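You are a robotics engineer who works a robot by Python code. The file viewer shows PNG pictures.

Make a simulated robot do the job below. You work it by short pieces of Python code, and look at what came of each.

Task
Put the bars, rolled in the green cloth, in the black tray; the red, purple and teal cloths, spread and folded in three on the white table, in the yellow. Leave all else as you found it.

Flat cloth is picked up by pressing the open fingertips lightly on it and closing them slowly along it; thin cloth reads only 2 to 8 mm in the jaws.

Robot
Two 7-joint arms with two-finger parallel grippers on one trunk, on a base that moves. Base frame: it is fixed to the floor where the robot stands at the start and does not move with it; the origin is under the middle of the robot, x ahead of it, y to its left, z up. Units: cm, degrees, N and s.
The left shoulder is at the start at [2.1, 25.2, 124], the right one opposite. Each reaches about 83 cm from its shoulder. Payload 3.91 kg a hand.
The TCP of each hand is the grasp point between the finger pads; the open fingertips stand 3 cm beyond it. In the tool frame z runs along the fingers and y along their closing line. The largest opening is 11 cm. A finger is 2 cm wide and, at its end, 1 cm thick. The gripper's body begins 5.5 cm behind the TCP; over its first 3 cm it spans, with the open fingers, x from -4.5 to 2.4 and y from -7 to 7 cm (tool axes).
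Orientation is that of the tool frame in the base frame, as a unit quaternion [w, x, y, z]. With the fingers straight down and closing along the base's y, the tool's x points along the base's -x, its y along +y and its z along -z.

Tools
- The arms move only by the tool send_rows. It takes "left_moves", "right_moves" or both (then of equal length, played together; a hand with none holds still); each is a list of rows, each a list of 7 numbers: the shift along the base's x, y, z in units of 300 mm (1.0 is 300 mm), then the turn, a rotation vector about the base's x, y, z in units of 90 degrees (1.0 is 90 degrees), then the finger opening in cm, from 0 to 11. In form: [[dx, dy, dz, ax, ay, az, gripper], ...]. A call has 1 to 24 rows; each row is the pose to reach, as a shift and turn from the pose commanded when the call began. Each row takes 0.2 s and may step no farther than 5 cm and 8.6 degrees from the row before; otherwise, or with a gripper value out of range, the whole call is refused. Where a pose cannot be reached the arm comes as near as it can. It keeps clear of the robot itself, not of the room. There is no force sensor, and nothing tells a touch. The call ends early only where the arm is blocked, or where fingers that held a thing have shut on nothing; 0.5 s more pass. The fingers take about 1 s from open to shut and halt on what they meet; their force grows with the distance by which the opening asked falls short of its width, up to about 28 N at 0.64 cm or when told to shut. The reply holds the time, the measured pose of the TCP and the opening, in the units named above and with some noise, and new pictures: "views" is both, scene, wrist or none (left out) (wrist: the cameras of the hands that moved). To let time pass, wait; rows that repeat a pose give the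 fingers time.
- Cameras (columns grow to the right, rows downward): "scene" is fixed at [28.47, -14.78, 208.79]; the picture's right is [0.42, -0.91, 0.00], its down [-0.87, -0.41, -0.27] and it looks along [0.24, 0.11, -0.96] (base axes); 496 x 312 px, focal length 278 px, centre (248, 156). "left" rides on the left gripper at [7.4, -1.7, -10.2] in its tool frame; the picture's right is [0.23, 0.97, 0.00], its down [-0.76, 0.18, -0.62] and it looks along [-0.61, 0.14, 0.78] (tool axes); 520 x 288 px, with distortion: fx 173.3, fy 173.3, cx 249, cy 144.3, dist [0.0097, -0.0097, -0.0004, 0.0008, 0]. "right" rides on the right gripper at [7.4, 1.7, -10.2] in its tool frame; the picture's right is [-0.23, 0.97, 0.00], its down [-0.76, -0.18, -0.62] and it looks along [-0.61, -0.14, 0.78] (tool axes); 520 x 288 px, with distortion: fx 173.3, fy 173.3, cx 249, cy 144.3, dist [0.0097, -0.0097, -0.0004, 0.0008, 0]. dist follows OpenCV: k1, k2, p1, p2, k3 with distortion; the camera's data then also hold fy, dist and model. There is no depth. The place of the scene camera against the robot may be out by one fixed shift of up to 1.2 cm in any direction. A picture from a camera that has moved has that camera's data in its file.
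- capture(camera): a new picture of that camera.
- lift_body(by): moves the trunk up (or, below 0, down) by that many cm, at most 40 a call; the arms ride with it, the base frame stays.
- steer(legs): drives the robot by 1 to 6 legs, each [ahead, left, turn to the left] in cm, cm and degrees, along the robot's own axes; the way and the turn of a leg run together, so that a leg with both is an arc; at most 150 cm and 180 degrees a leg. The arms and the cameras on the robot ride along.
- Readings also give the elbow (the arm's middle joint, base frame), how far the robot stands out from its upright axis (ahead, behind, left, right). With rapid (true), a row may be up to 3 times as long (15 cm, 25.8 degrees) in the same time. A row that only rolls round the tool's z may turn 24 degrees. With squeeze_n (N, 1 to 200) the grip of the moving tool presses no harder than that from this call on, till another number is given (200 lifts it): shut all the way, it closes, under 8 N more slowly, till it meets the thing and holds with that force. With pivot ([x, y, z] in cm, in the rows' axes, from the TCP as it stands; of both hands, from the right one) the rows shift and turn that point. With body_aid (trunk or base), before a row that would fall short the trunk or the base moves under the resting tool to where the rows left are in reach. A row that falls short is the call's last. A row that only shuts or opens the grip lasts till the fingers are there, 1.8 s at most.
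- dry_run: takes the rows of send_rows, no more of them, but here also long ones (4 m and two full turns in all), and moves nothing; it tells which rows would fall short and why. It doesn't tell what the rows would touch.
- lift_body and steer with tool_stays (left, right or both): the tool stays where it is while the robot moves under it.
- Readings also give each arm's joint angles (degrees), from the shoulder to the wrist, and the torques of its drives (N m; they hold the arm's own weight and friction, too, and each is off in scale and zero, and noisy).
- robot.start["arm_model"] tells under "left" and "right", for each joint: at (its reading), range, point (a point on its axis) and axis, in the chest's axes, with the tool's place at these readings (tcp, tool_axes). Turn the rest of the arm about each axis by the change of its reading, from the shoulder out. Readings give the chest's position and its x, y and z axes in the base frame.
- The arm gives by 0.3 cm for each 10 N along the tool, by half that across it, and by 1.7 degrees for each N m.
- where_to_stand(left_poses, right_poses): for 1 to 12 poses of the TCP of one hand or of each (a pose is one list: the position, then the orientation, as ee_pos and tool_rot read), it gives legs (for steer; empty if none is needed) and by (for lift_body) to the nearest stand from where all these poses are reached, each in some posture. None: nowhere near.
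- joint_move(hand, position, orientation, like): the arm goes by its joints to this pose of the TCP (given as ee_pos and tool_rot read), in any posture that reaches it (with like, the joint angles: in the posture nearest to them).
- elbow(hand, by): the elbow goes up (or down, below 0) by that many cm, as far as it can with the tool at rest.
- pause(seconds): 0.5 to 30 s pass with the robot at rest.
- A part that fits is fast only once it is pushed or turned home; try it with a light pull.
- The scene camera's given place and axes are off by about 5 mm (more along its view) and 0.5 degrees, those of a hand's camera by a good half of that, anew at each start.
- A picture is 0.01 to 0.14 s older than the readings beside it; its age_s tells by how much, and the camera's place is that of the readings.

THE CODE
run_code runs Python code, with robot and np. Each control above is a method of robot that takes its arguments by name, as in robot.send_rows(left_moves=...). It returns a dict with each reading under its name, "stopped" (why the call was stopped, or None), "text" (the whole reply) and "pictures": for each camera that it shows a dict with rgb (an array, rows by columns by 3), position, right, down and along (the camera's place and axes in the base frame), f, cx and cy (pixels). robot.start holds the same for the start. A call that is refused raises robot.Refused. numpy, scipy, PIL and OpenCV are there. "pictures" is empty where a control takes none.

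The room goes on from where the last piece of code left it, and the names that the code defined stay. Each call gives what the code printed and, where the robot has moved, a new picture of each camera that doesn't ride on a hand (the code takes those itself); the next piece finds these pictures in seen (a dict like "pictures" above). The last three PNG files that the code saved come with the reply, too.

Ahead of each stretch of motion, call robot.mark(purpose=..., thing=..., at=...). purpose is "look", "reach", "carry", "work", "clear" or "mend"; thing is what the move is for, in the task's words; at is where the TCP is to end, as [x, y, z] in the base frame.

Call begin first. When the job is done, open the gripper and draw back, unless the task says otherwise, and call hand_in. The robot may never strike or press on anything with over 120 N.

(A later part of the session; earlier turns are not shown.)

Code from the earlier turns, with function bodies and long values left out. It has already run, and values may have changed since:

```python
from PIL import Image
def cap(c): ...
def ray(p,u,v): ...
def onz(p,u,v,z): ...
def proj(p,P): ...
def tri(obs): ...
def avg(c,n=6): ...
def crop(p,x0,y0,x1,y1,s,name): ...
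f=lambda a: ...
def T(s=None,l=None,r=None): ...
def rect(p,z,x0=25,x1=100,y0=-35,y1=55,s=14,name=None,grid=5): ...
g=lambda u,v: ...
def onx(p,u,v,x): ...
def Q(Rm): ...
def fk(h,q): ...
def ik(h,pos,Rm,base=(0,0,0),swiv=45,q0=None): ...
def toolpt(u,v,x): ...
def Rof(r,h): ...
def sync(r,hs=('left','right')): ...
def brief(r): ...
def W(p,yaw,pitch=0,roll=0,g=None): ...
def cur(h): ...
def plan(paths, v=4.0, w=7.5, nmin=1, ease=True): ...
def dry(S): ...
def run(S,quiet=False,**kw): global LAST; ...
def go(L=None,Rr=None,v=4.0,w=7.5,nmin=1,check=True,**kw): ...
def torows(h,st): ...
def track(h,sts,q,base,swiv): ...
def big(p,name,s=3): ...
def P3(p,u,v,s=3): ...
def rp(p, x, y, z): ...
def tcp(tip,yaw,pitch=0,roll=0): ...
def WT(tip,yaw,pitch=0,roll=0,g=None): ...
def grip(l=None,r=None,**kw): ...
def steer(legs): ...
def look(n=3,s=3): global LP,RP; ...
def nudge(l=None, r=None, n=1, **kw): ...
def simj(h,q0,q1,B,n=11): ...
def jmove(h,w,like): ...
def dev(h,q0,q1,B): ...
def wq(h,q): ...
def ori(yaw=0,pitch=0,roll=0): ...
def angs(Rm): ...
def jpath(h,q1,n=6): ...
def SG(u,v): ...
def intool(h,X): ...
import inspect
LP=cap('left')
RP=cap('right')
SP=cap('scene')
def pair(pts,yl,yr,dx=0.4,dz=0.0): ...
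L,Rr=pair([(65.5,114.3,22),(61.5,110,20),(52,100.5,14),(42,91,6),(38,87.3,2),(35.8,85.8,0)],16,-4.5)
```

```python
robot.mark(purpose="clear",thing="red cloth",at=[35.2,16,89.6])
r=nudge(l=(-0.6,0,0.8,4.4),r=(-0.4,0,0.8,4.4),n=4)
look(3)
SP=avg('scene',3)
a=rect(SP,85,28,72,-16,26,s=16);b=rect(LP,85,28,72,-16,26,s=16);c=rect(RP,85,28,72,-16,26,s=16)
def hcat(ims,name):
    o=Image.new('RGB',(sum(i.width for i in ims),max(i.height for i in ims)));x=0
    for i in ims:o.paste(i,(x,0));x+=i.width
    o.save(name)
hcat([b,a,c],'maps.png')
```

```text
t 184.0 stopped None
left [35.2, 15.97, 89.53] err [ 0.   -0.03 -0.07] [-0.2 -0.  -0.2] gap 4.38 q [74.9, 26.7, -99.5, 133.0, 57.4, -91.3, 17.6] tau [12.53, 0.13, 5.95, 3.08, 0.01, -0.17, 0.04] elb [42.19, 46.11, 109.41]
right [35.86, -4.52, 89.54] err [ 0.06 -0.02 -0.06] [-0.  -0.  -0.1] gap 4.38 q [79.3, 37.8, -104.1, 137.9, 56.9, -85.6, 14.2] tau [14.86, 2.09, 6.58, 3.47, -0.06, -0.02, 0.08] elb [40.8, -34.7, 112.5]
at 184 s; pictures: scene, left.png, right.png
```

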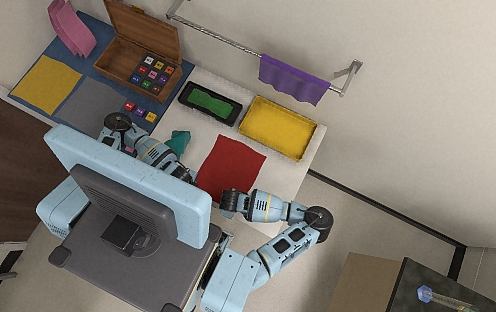

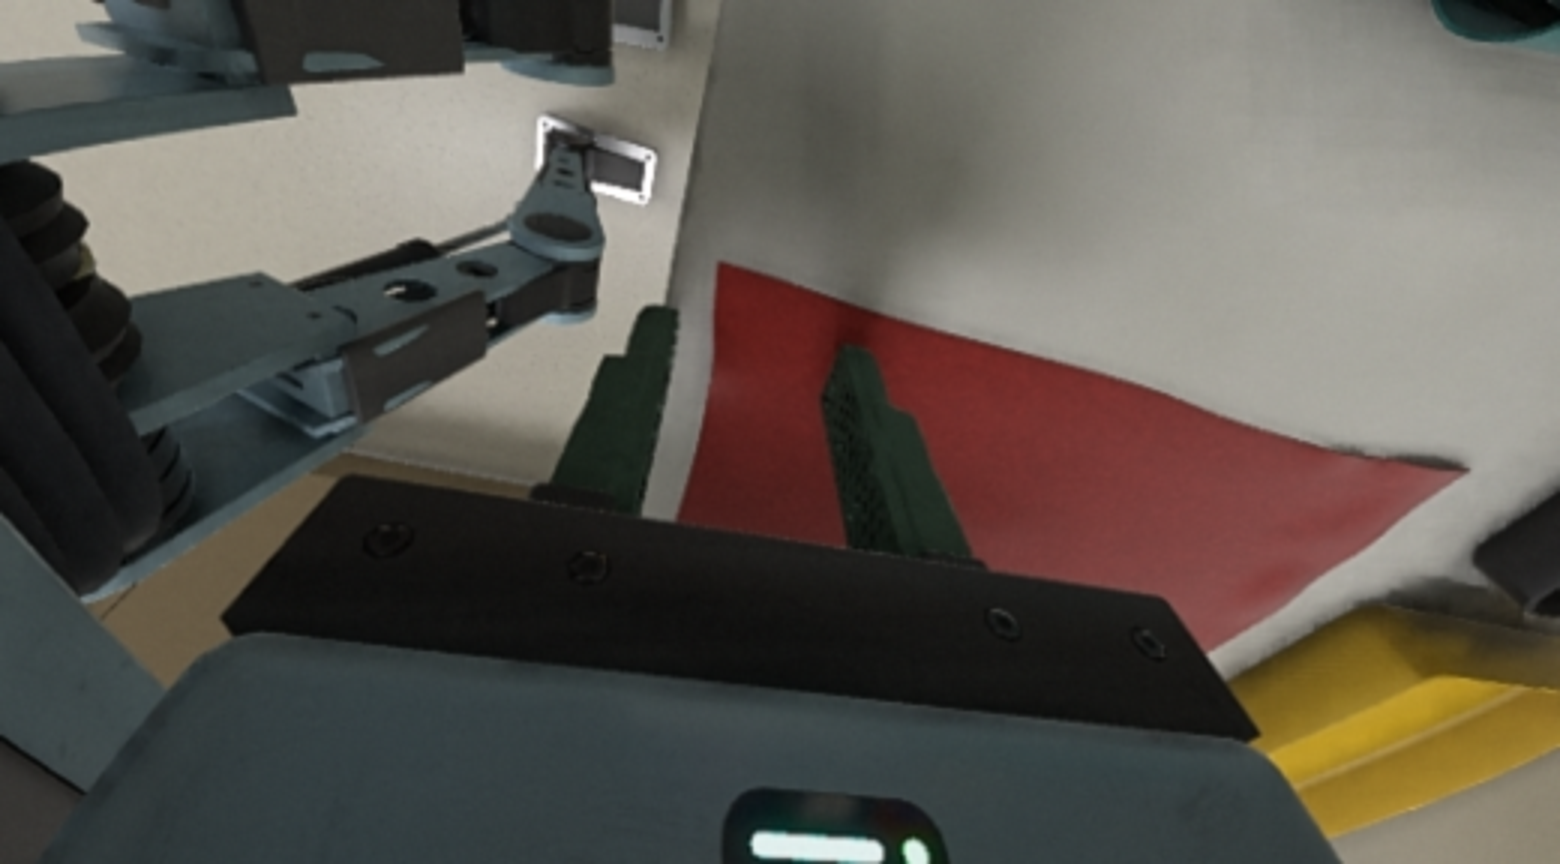

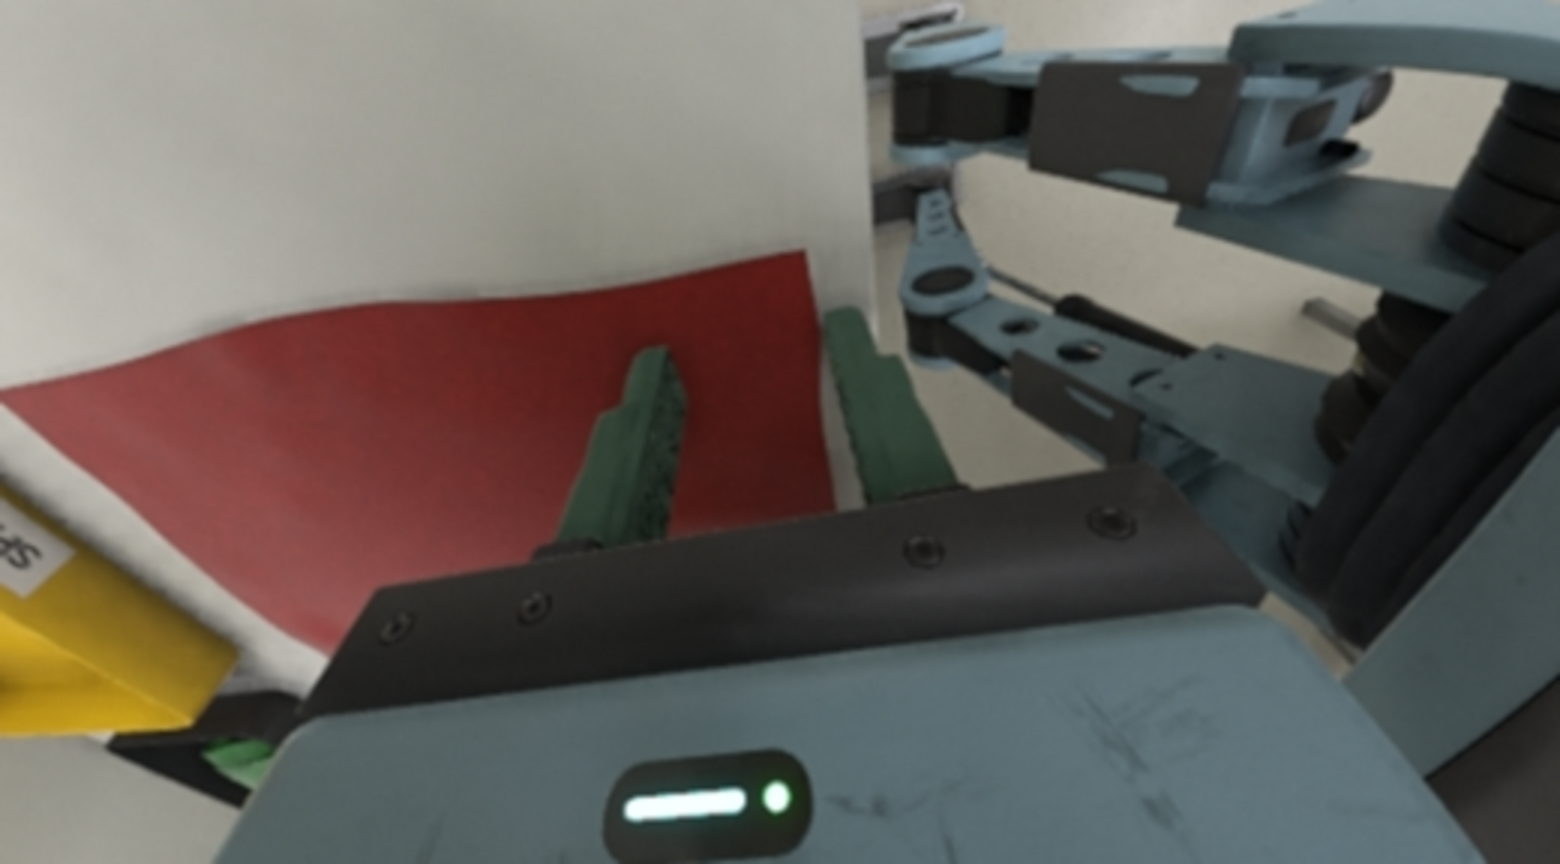

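```python
def maps(z=85,x0=28,x1=72,y0=-16,y1=26,s=14,which='lsr',fresh=True,name='maps.png'):
    global LP,RP,SP
    if fresh: LP=avg('left',3);RP=avg('right',3);SP=avg('scene',3)
    D={'l':LP,'r':RP,'s':SP}
    hcat([rect(D[k],z,x0,x1,y0,y1,s=s) for k in which],name)
maps(fresh=False)
for nm,p,pts in (('L',LP,[(719,261),(1470,469)]),('R',RP,[(805,251),(0,400)])):
    for u,v in pts: print(nm,onz(*P3(p,u,v),85).round(1))
```

```text
L [33.9 17.8 85. ]
L [64.  16.5 85. ]
R [33.7 -6.7 85. ]
R [62.2 -8.2 85. ]
at 184 s; pictures: maps.png
```

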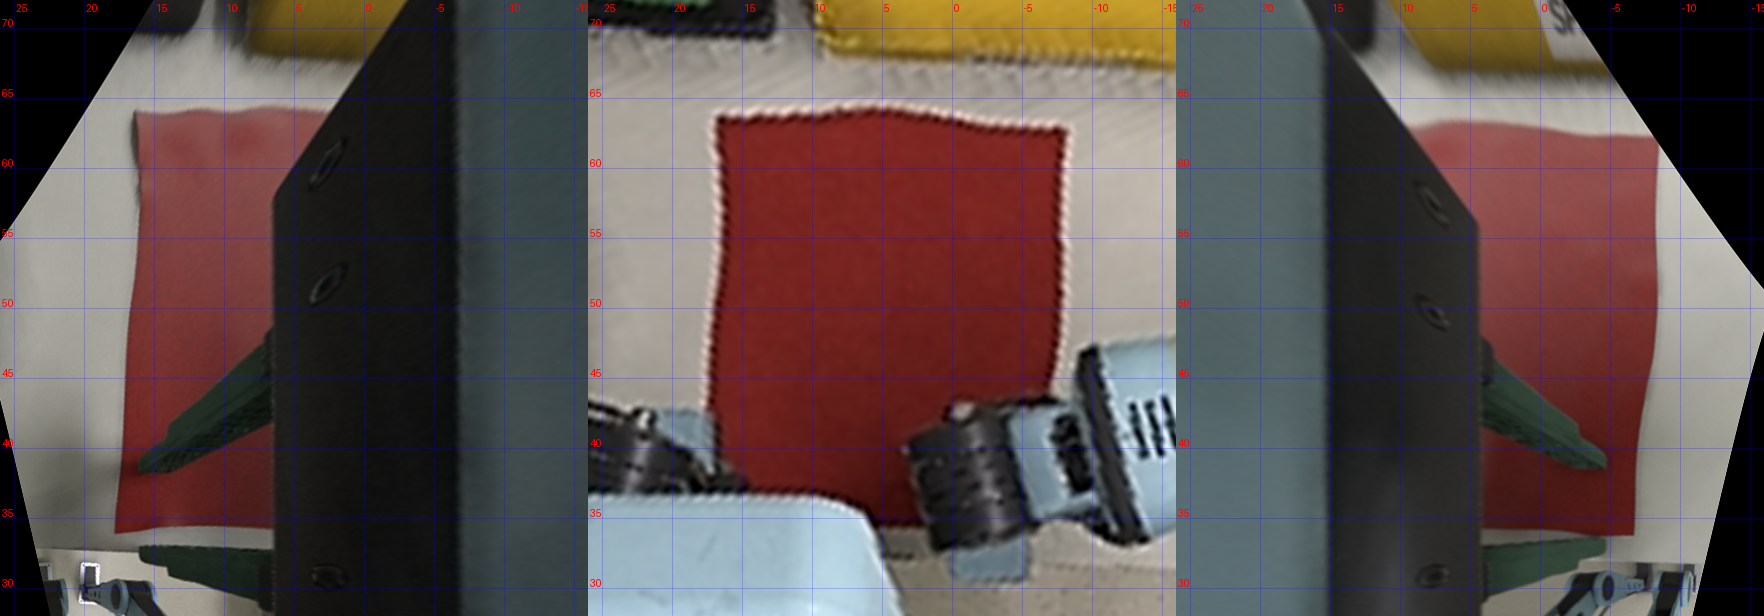

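```python
robot.mark(purpose="reach",thing="red cloth",at=[35.9,15.4,87.9])
r=go(L=[WT([35.9,15.4,84.9],270,0,0,4.4)],Rr=[WT([35.75,-4.3,84.75],-270,0,0,4.4)],v=0.8,check=False)
look(3)
```

```text
t 185.1 stopped None
left [35.95, 15.4, 88.09] err [0.05 0.   0.19] [-0.  -0.2 -0.1] gap 4.38 q [73.9, 25.8, -100.3, 129.7, 56.0, -89.8, 16.0] tau [11.91, -0.97, 5.09, 2.29, 0.01, 0.11, 0.01] elb [42.1, 45.61, 108.9]
right [35.83, -4.22, 87.88] err [0.08 0.08 0.13] [ 0.  -0.3 -0.1] gap 4.38 q [77.5, 37.0, -105.3, 135.8, 54.3, -84.5, 13.7] tau [13.28, 1.37, 5.77, 2.74, -0.17, 0.07, 0.13] elb [40.59, -34.38, 111.59]
at 185 s; pictures: scene, left.png, right.png
```

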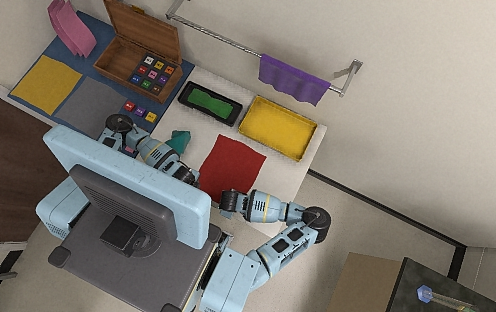

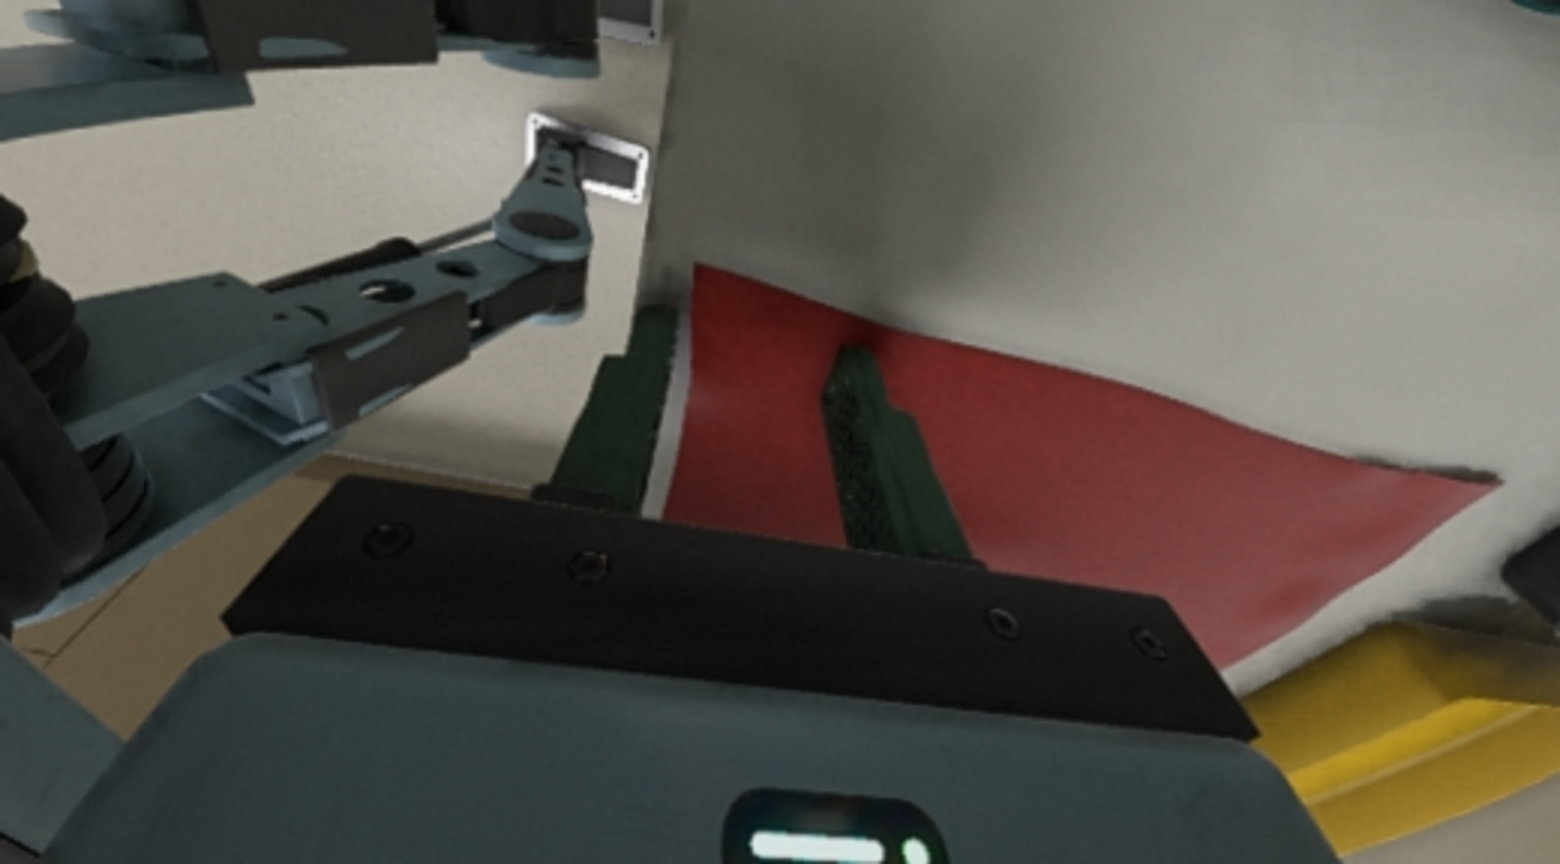

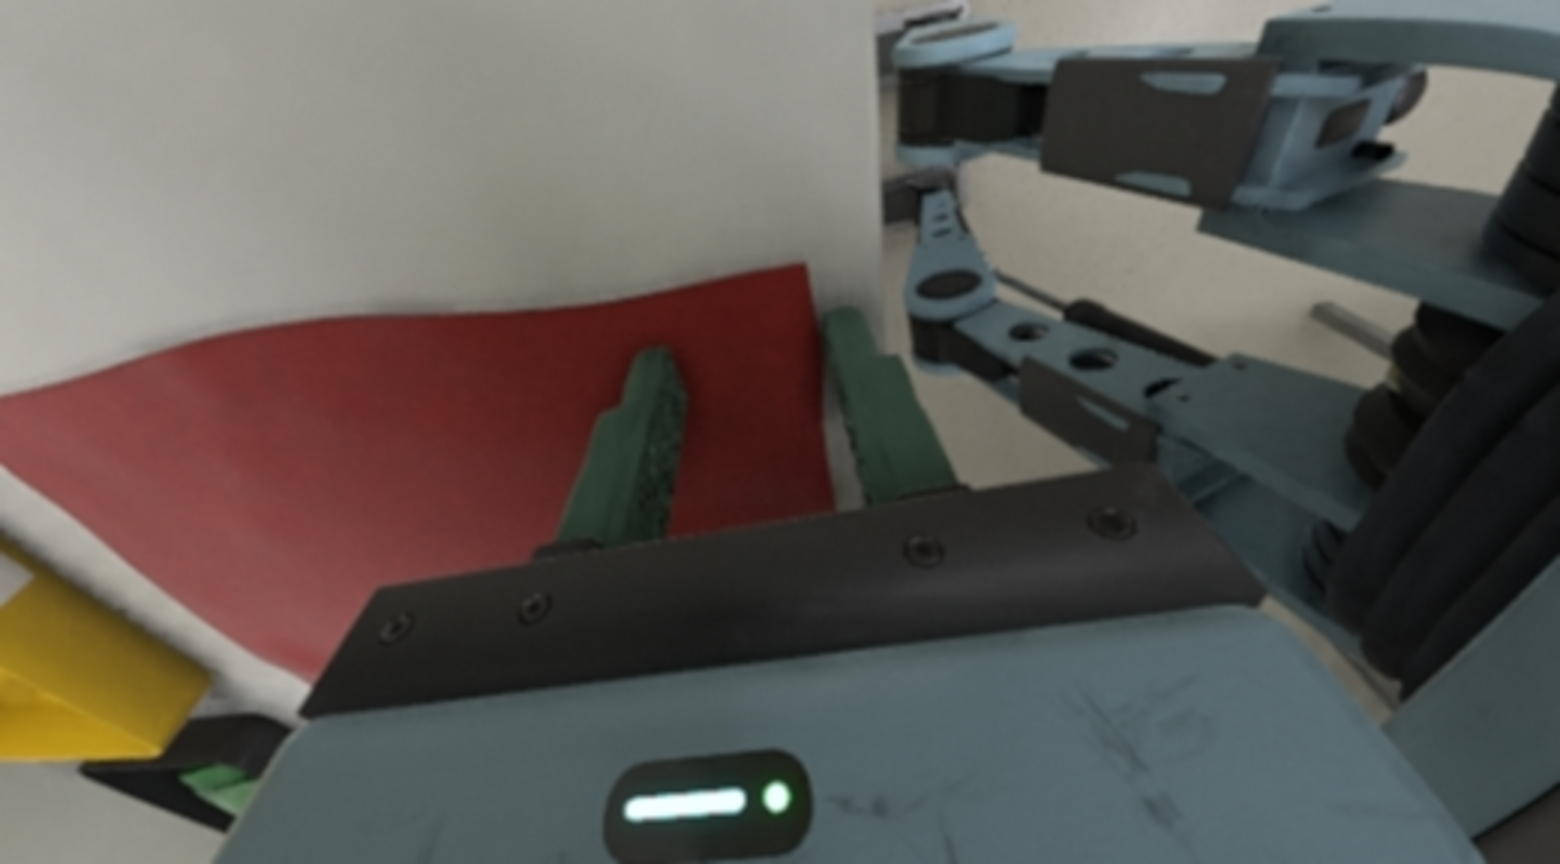

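```python
r=nudge(l=(1.6,0,0,0),r=(1.6,0,0,0),n=10)
look(3)
```

```text
t 187.6 stopped None
left [37.54, 15.3, 88.1] err [ 0.04 -0.1   0.2 ] [ 0.2 -0.1  0.1] gap 0.35 q [74.7, 25.9, -99.2, 127.4, 57.6, -89.1, 13.6] tau [11.9, 0.19, 5.2, 1.95, -0.11, -0.32, 0.05] elb [42.31, 45.7, 109.29]
right [37.31, -4.2, 87.89] err [-0.04  0.1   0.14] [ 0.1  0.1 -0.1] gap 0.84 q [78.3, 37.3, -104.2, 133.6, 56.3, -83.4, 11.2] tau [14.24, 2.01, 5.9, 1.79, -0.22, -0.13, 0.01] elb [40.69, -34.51, 112.02]
at 188 s; pictures: scene, left.png, right.png
```

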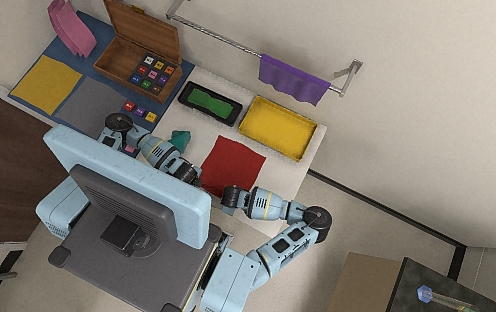

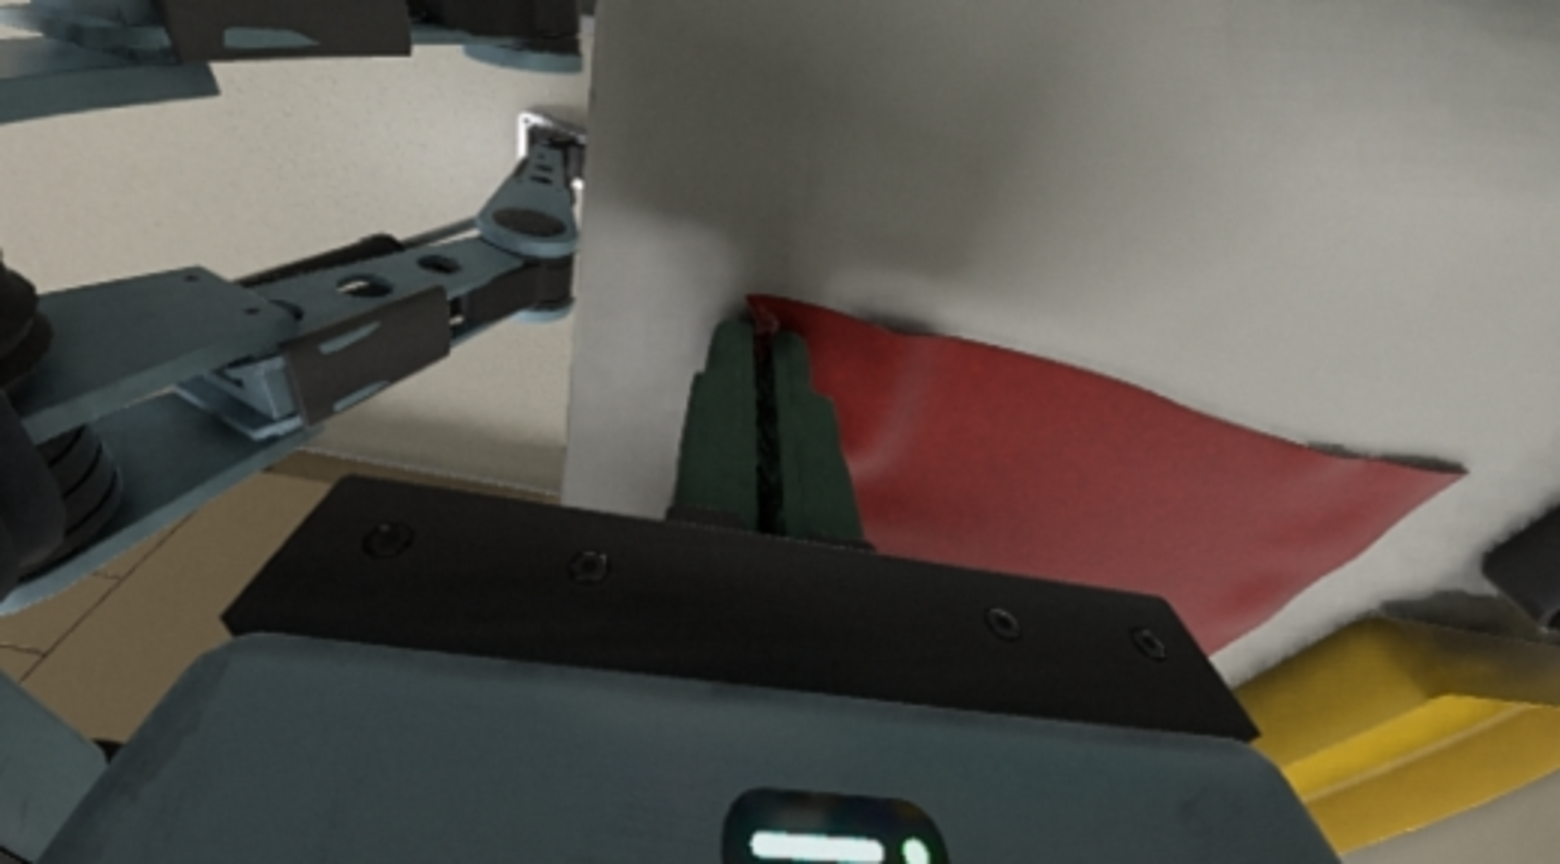

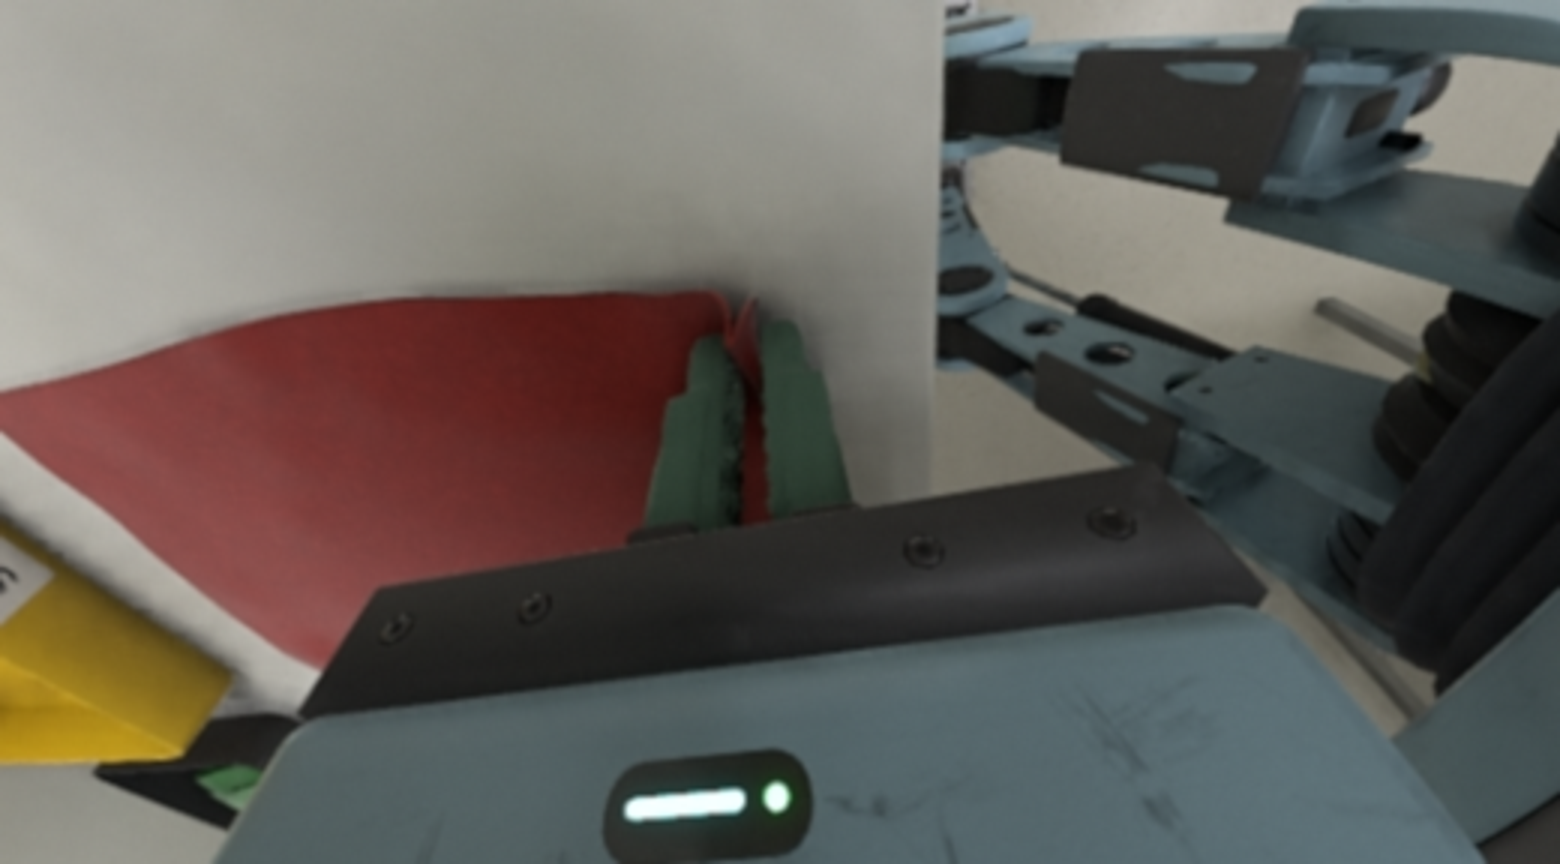

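```python
robot.mark(purpose="work",thing="red cloth",at=[49.9,15,89.3])
def pair2(pts,y0,y1,dx=0.0,dz=0.0):
    # pts: (x,z,pitch); y0=(yl,yr) start, y1 end
    n=len(pts);L=[];Rr=[]
    for i,(x,z,p) in enumerate(pts):
        f=(i+1)/n;d=dx if np.isscalar(dx) else dx[0]+(dx[1]-dx[0])*f
        L.append(WT([x,y0[0]+(y1[0]-y0[0])*f,z],270,p));Rr.append(WT([x+d,y0[1]+(y1[1]-y0[1])*f,z+dz],-270,p))
    return L,Rr
L,Rr=pair2([(37.9,87.3,-2),(40,90,-8),(43.5,90.8,-15),(46.8,89.2,-22),(48.6,86.8,-25)],(15.4,-4.3),(14.6,-5.2),dx=(-0.15,-0.4),dz=-0.15)
r=go(L=L,Rr=Rr,v=1.3,w=5)
look(3)
```

```text
dry 14 rows: every row is in reach
t 190.8 stopped None
left [49.9, 14.57, 89.5] err [ 0.03 -0.03 -0.02] [-0.1 -0.3  0.1] gap 0.32 q [78.6, 19.5, -87.8, 88.3, 91.0, -92.7, -21.3] tau [17.37, -0.83, 6.86, 1.64, 0.23, -0.47, 0.0] elb [44.51, 42.1, 111.2]
right [49.53, -5.12, 89.38] err [0.06 0.08 0.01] [-0.1 -0.3 -0.1] gap 0.32 q [83.1, 31.6, -94.4, 96.1, 94.7, -88.0, -25.4] tau [20.49, 2.3, 8.56, 1.61, 0.09, -0.27, 0.14] elb [43.41, -31.5, 114.09]
at 191 s; pictures: scene, left.png, right.png
```

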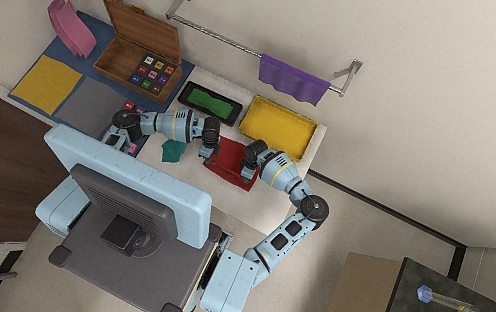

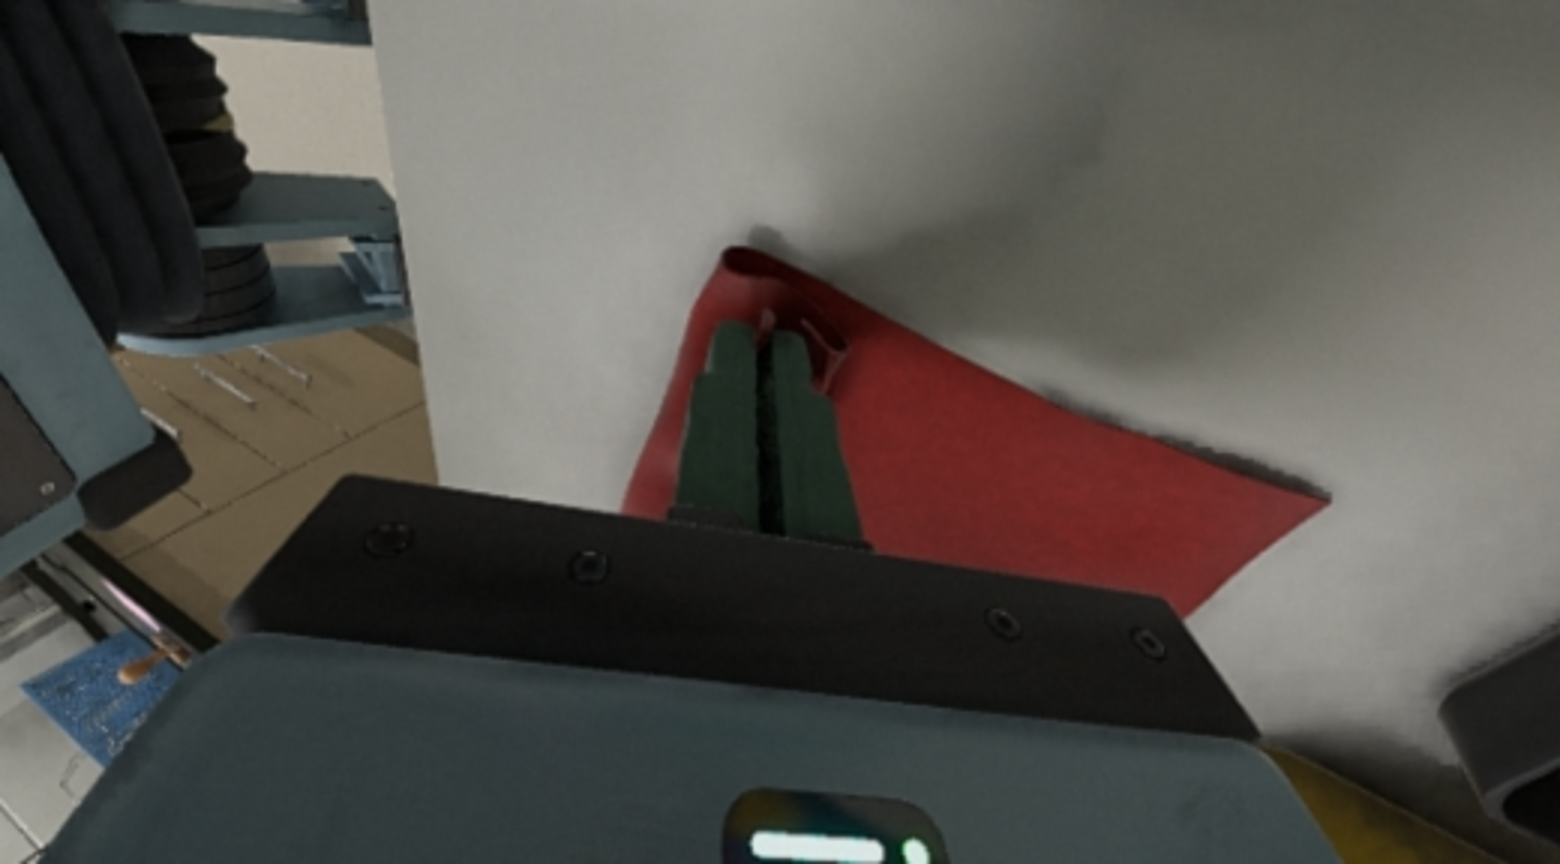

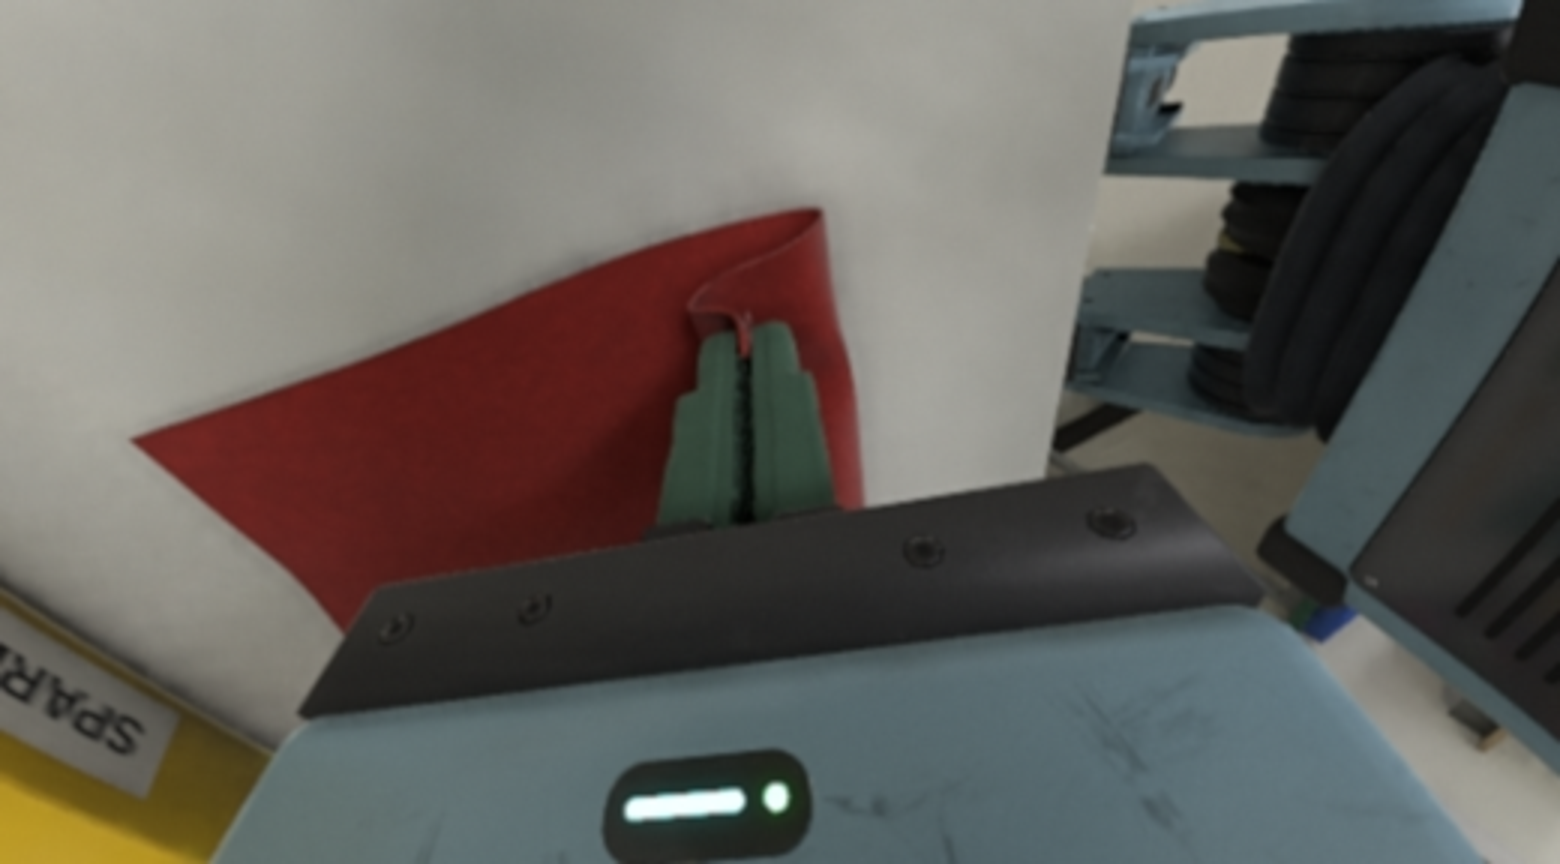

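```python
maps(85.5,36,68,-14,22,s=17)
crop(LP,200,60,320,160,10,'l.png');crop(RP,190,55,310,155,10,'r.png')
```

```text
at 191 s; pictures: maps.png, l.png, r.png
```

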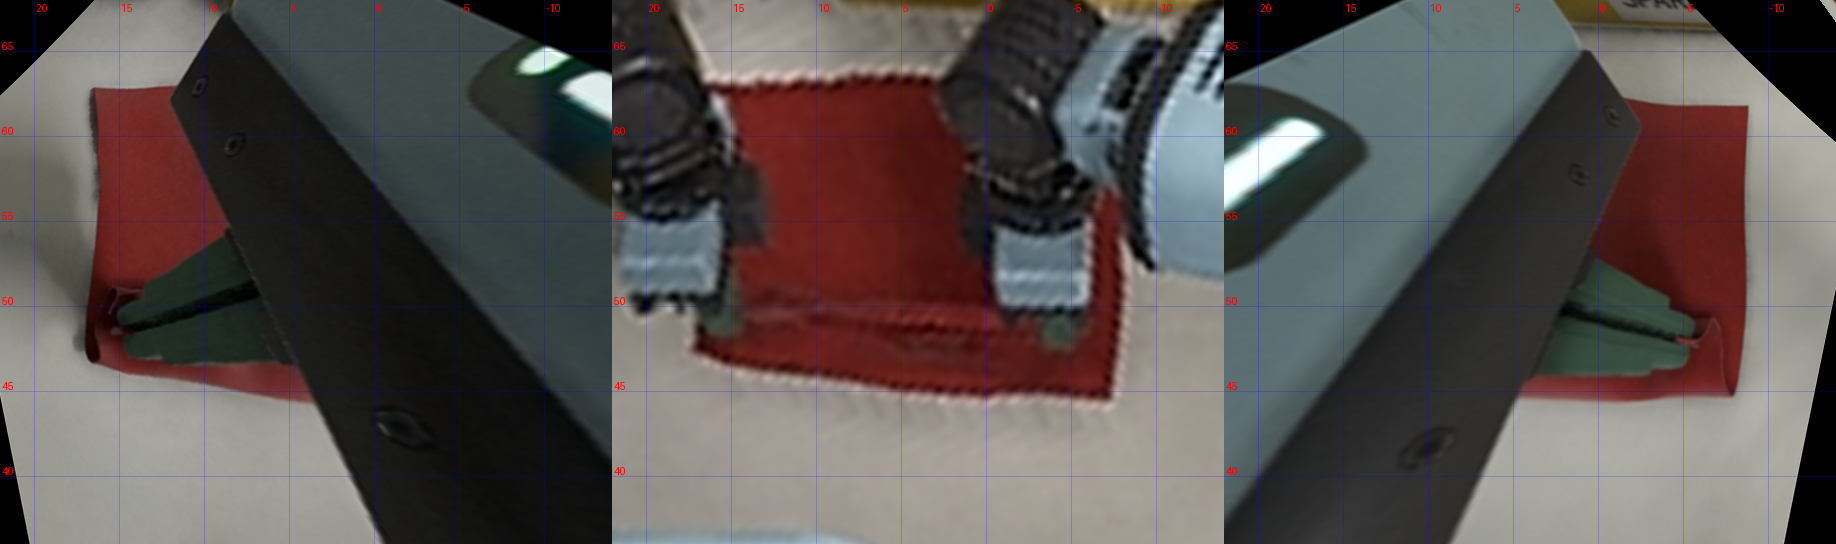

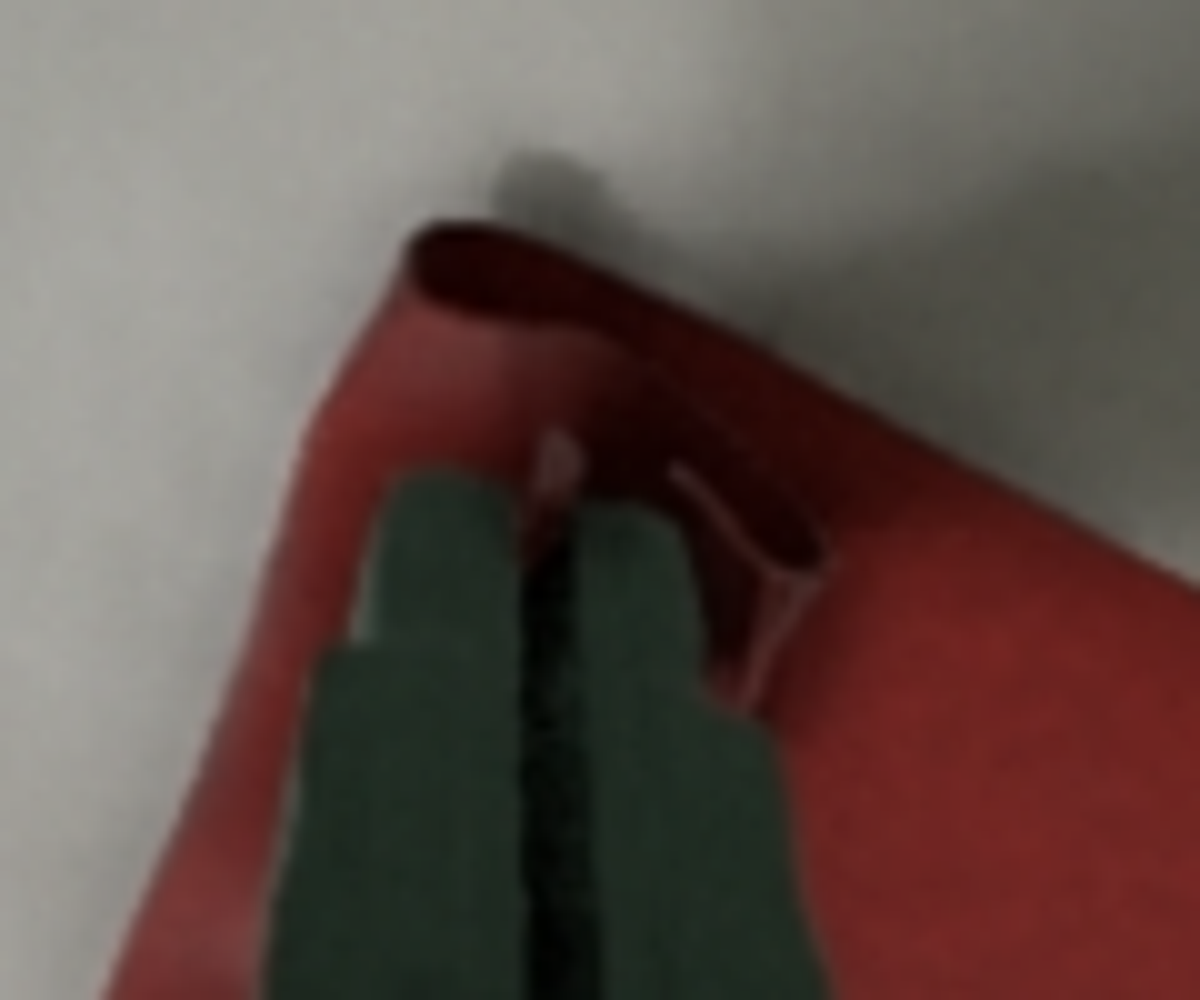

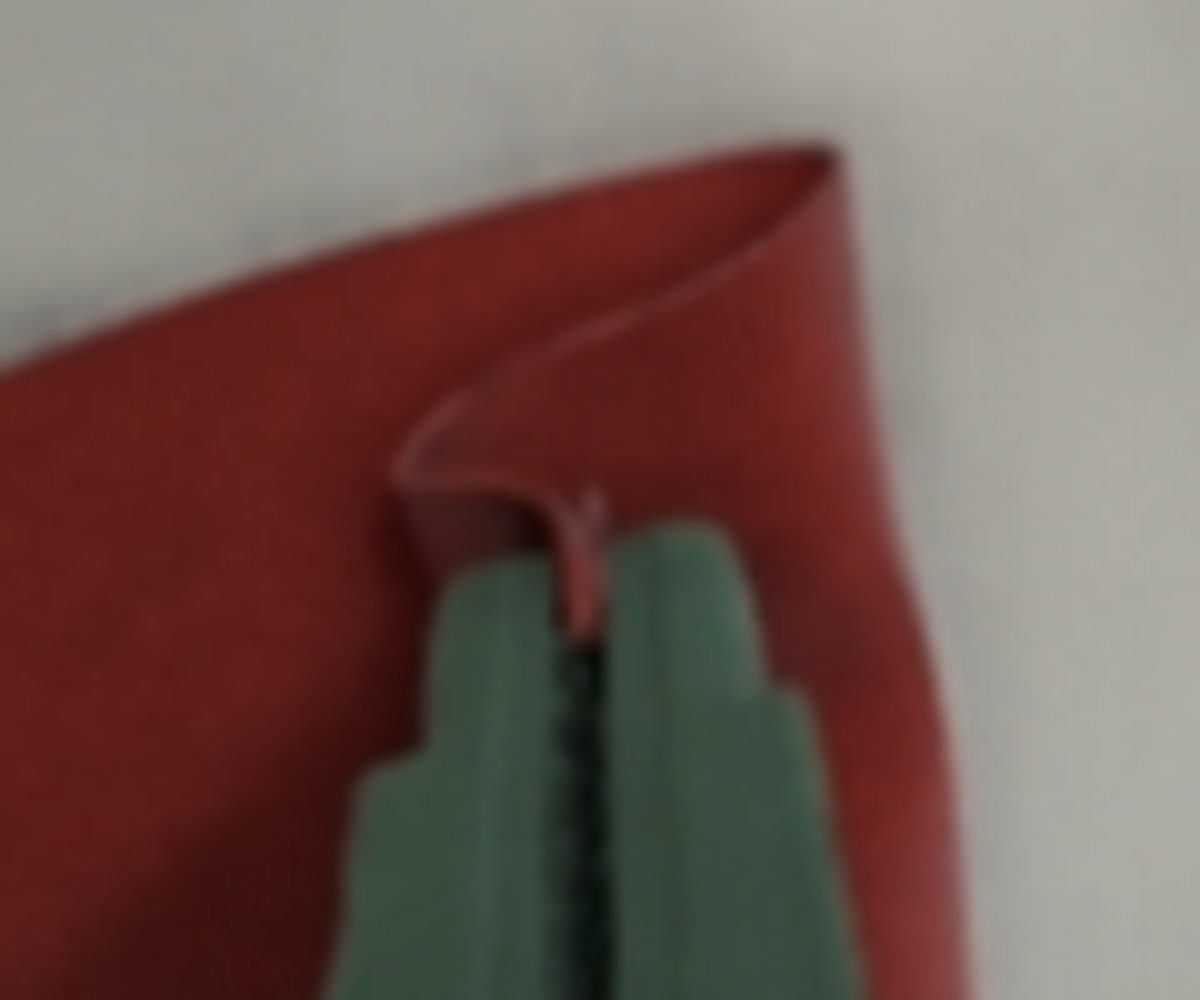

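```python
robot.mark(purpose="mend",thing="red cloth",at=[45,14.8,93.3])
L,Rr=pair2([(46.8,89.6,-32),(44.6,91.2,-40),(42.8,90.8,-45)],(14.6,-5.2),(15.0,-4.9),dx=(-0.4,-0.2),dz=-0.15)
L2,R2=pair2([(45.5,89.3,-45),(47.3,87.3,-45)],(15.0,-4.9),(14.6,-5.2),dx=-0.2,dz=-0.15)
if dry(plan({'left':L+L2,'right':Rr+R2},1.3,5)):
    r=go(L=L,Rr=Rr,v=1.3,w=5)
    look(3)
```

```text
dry 10 rows: every row is in reach
dry 6 rows: every row is in reach
t 192.5 stopped None
left [44.94, 14.91, 92.85] err [ 0.02 -0.09 -0.07] [-0.1 -0.3 -0.1] gap 0.28 q [76.6, 19.4, -85.4, 87.1, 107.7, -101.8, -20.0] tau [17.64, 0.24, 6.9, 2.32, 0.48, -0.61, 0.05] elb [44.1, 42.03, 110.29]
right [44.76, -4.88, 92.74] err [ 0.04  0.02 -0.03] [ 0.3 -0.2 -0. ] gap 0.32 q [81.9, 30.7, -93.1, 94.0, 111.9, -97.6, -25.7] tau [20.69, 1.73, 8.31, 1.64, 0.42, -0.59, 0.08] elb [43.4, -31.08, 113.49]
at 192 s; pictures: scene, left.png, right.png
```

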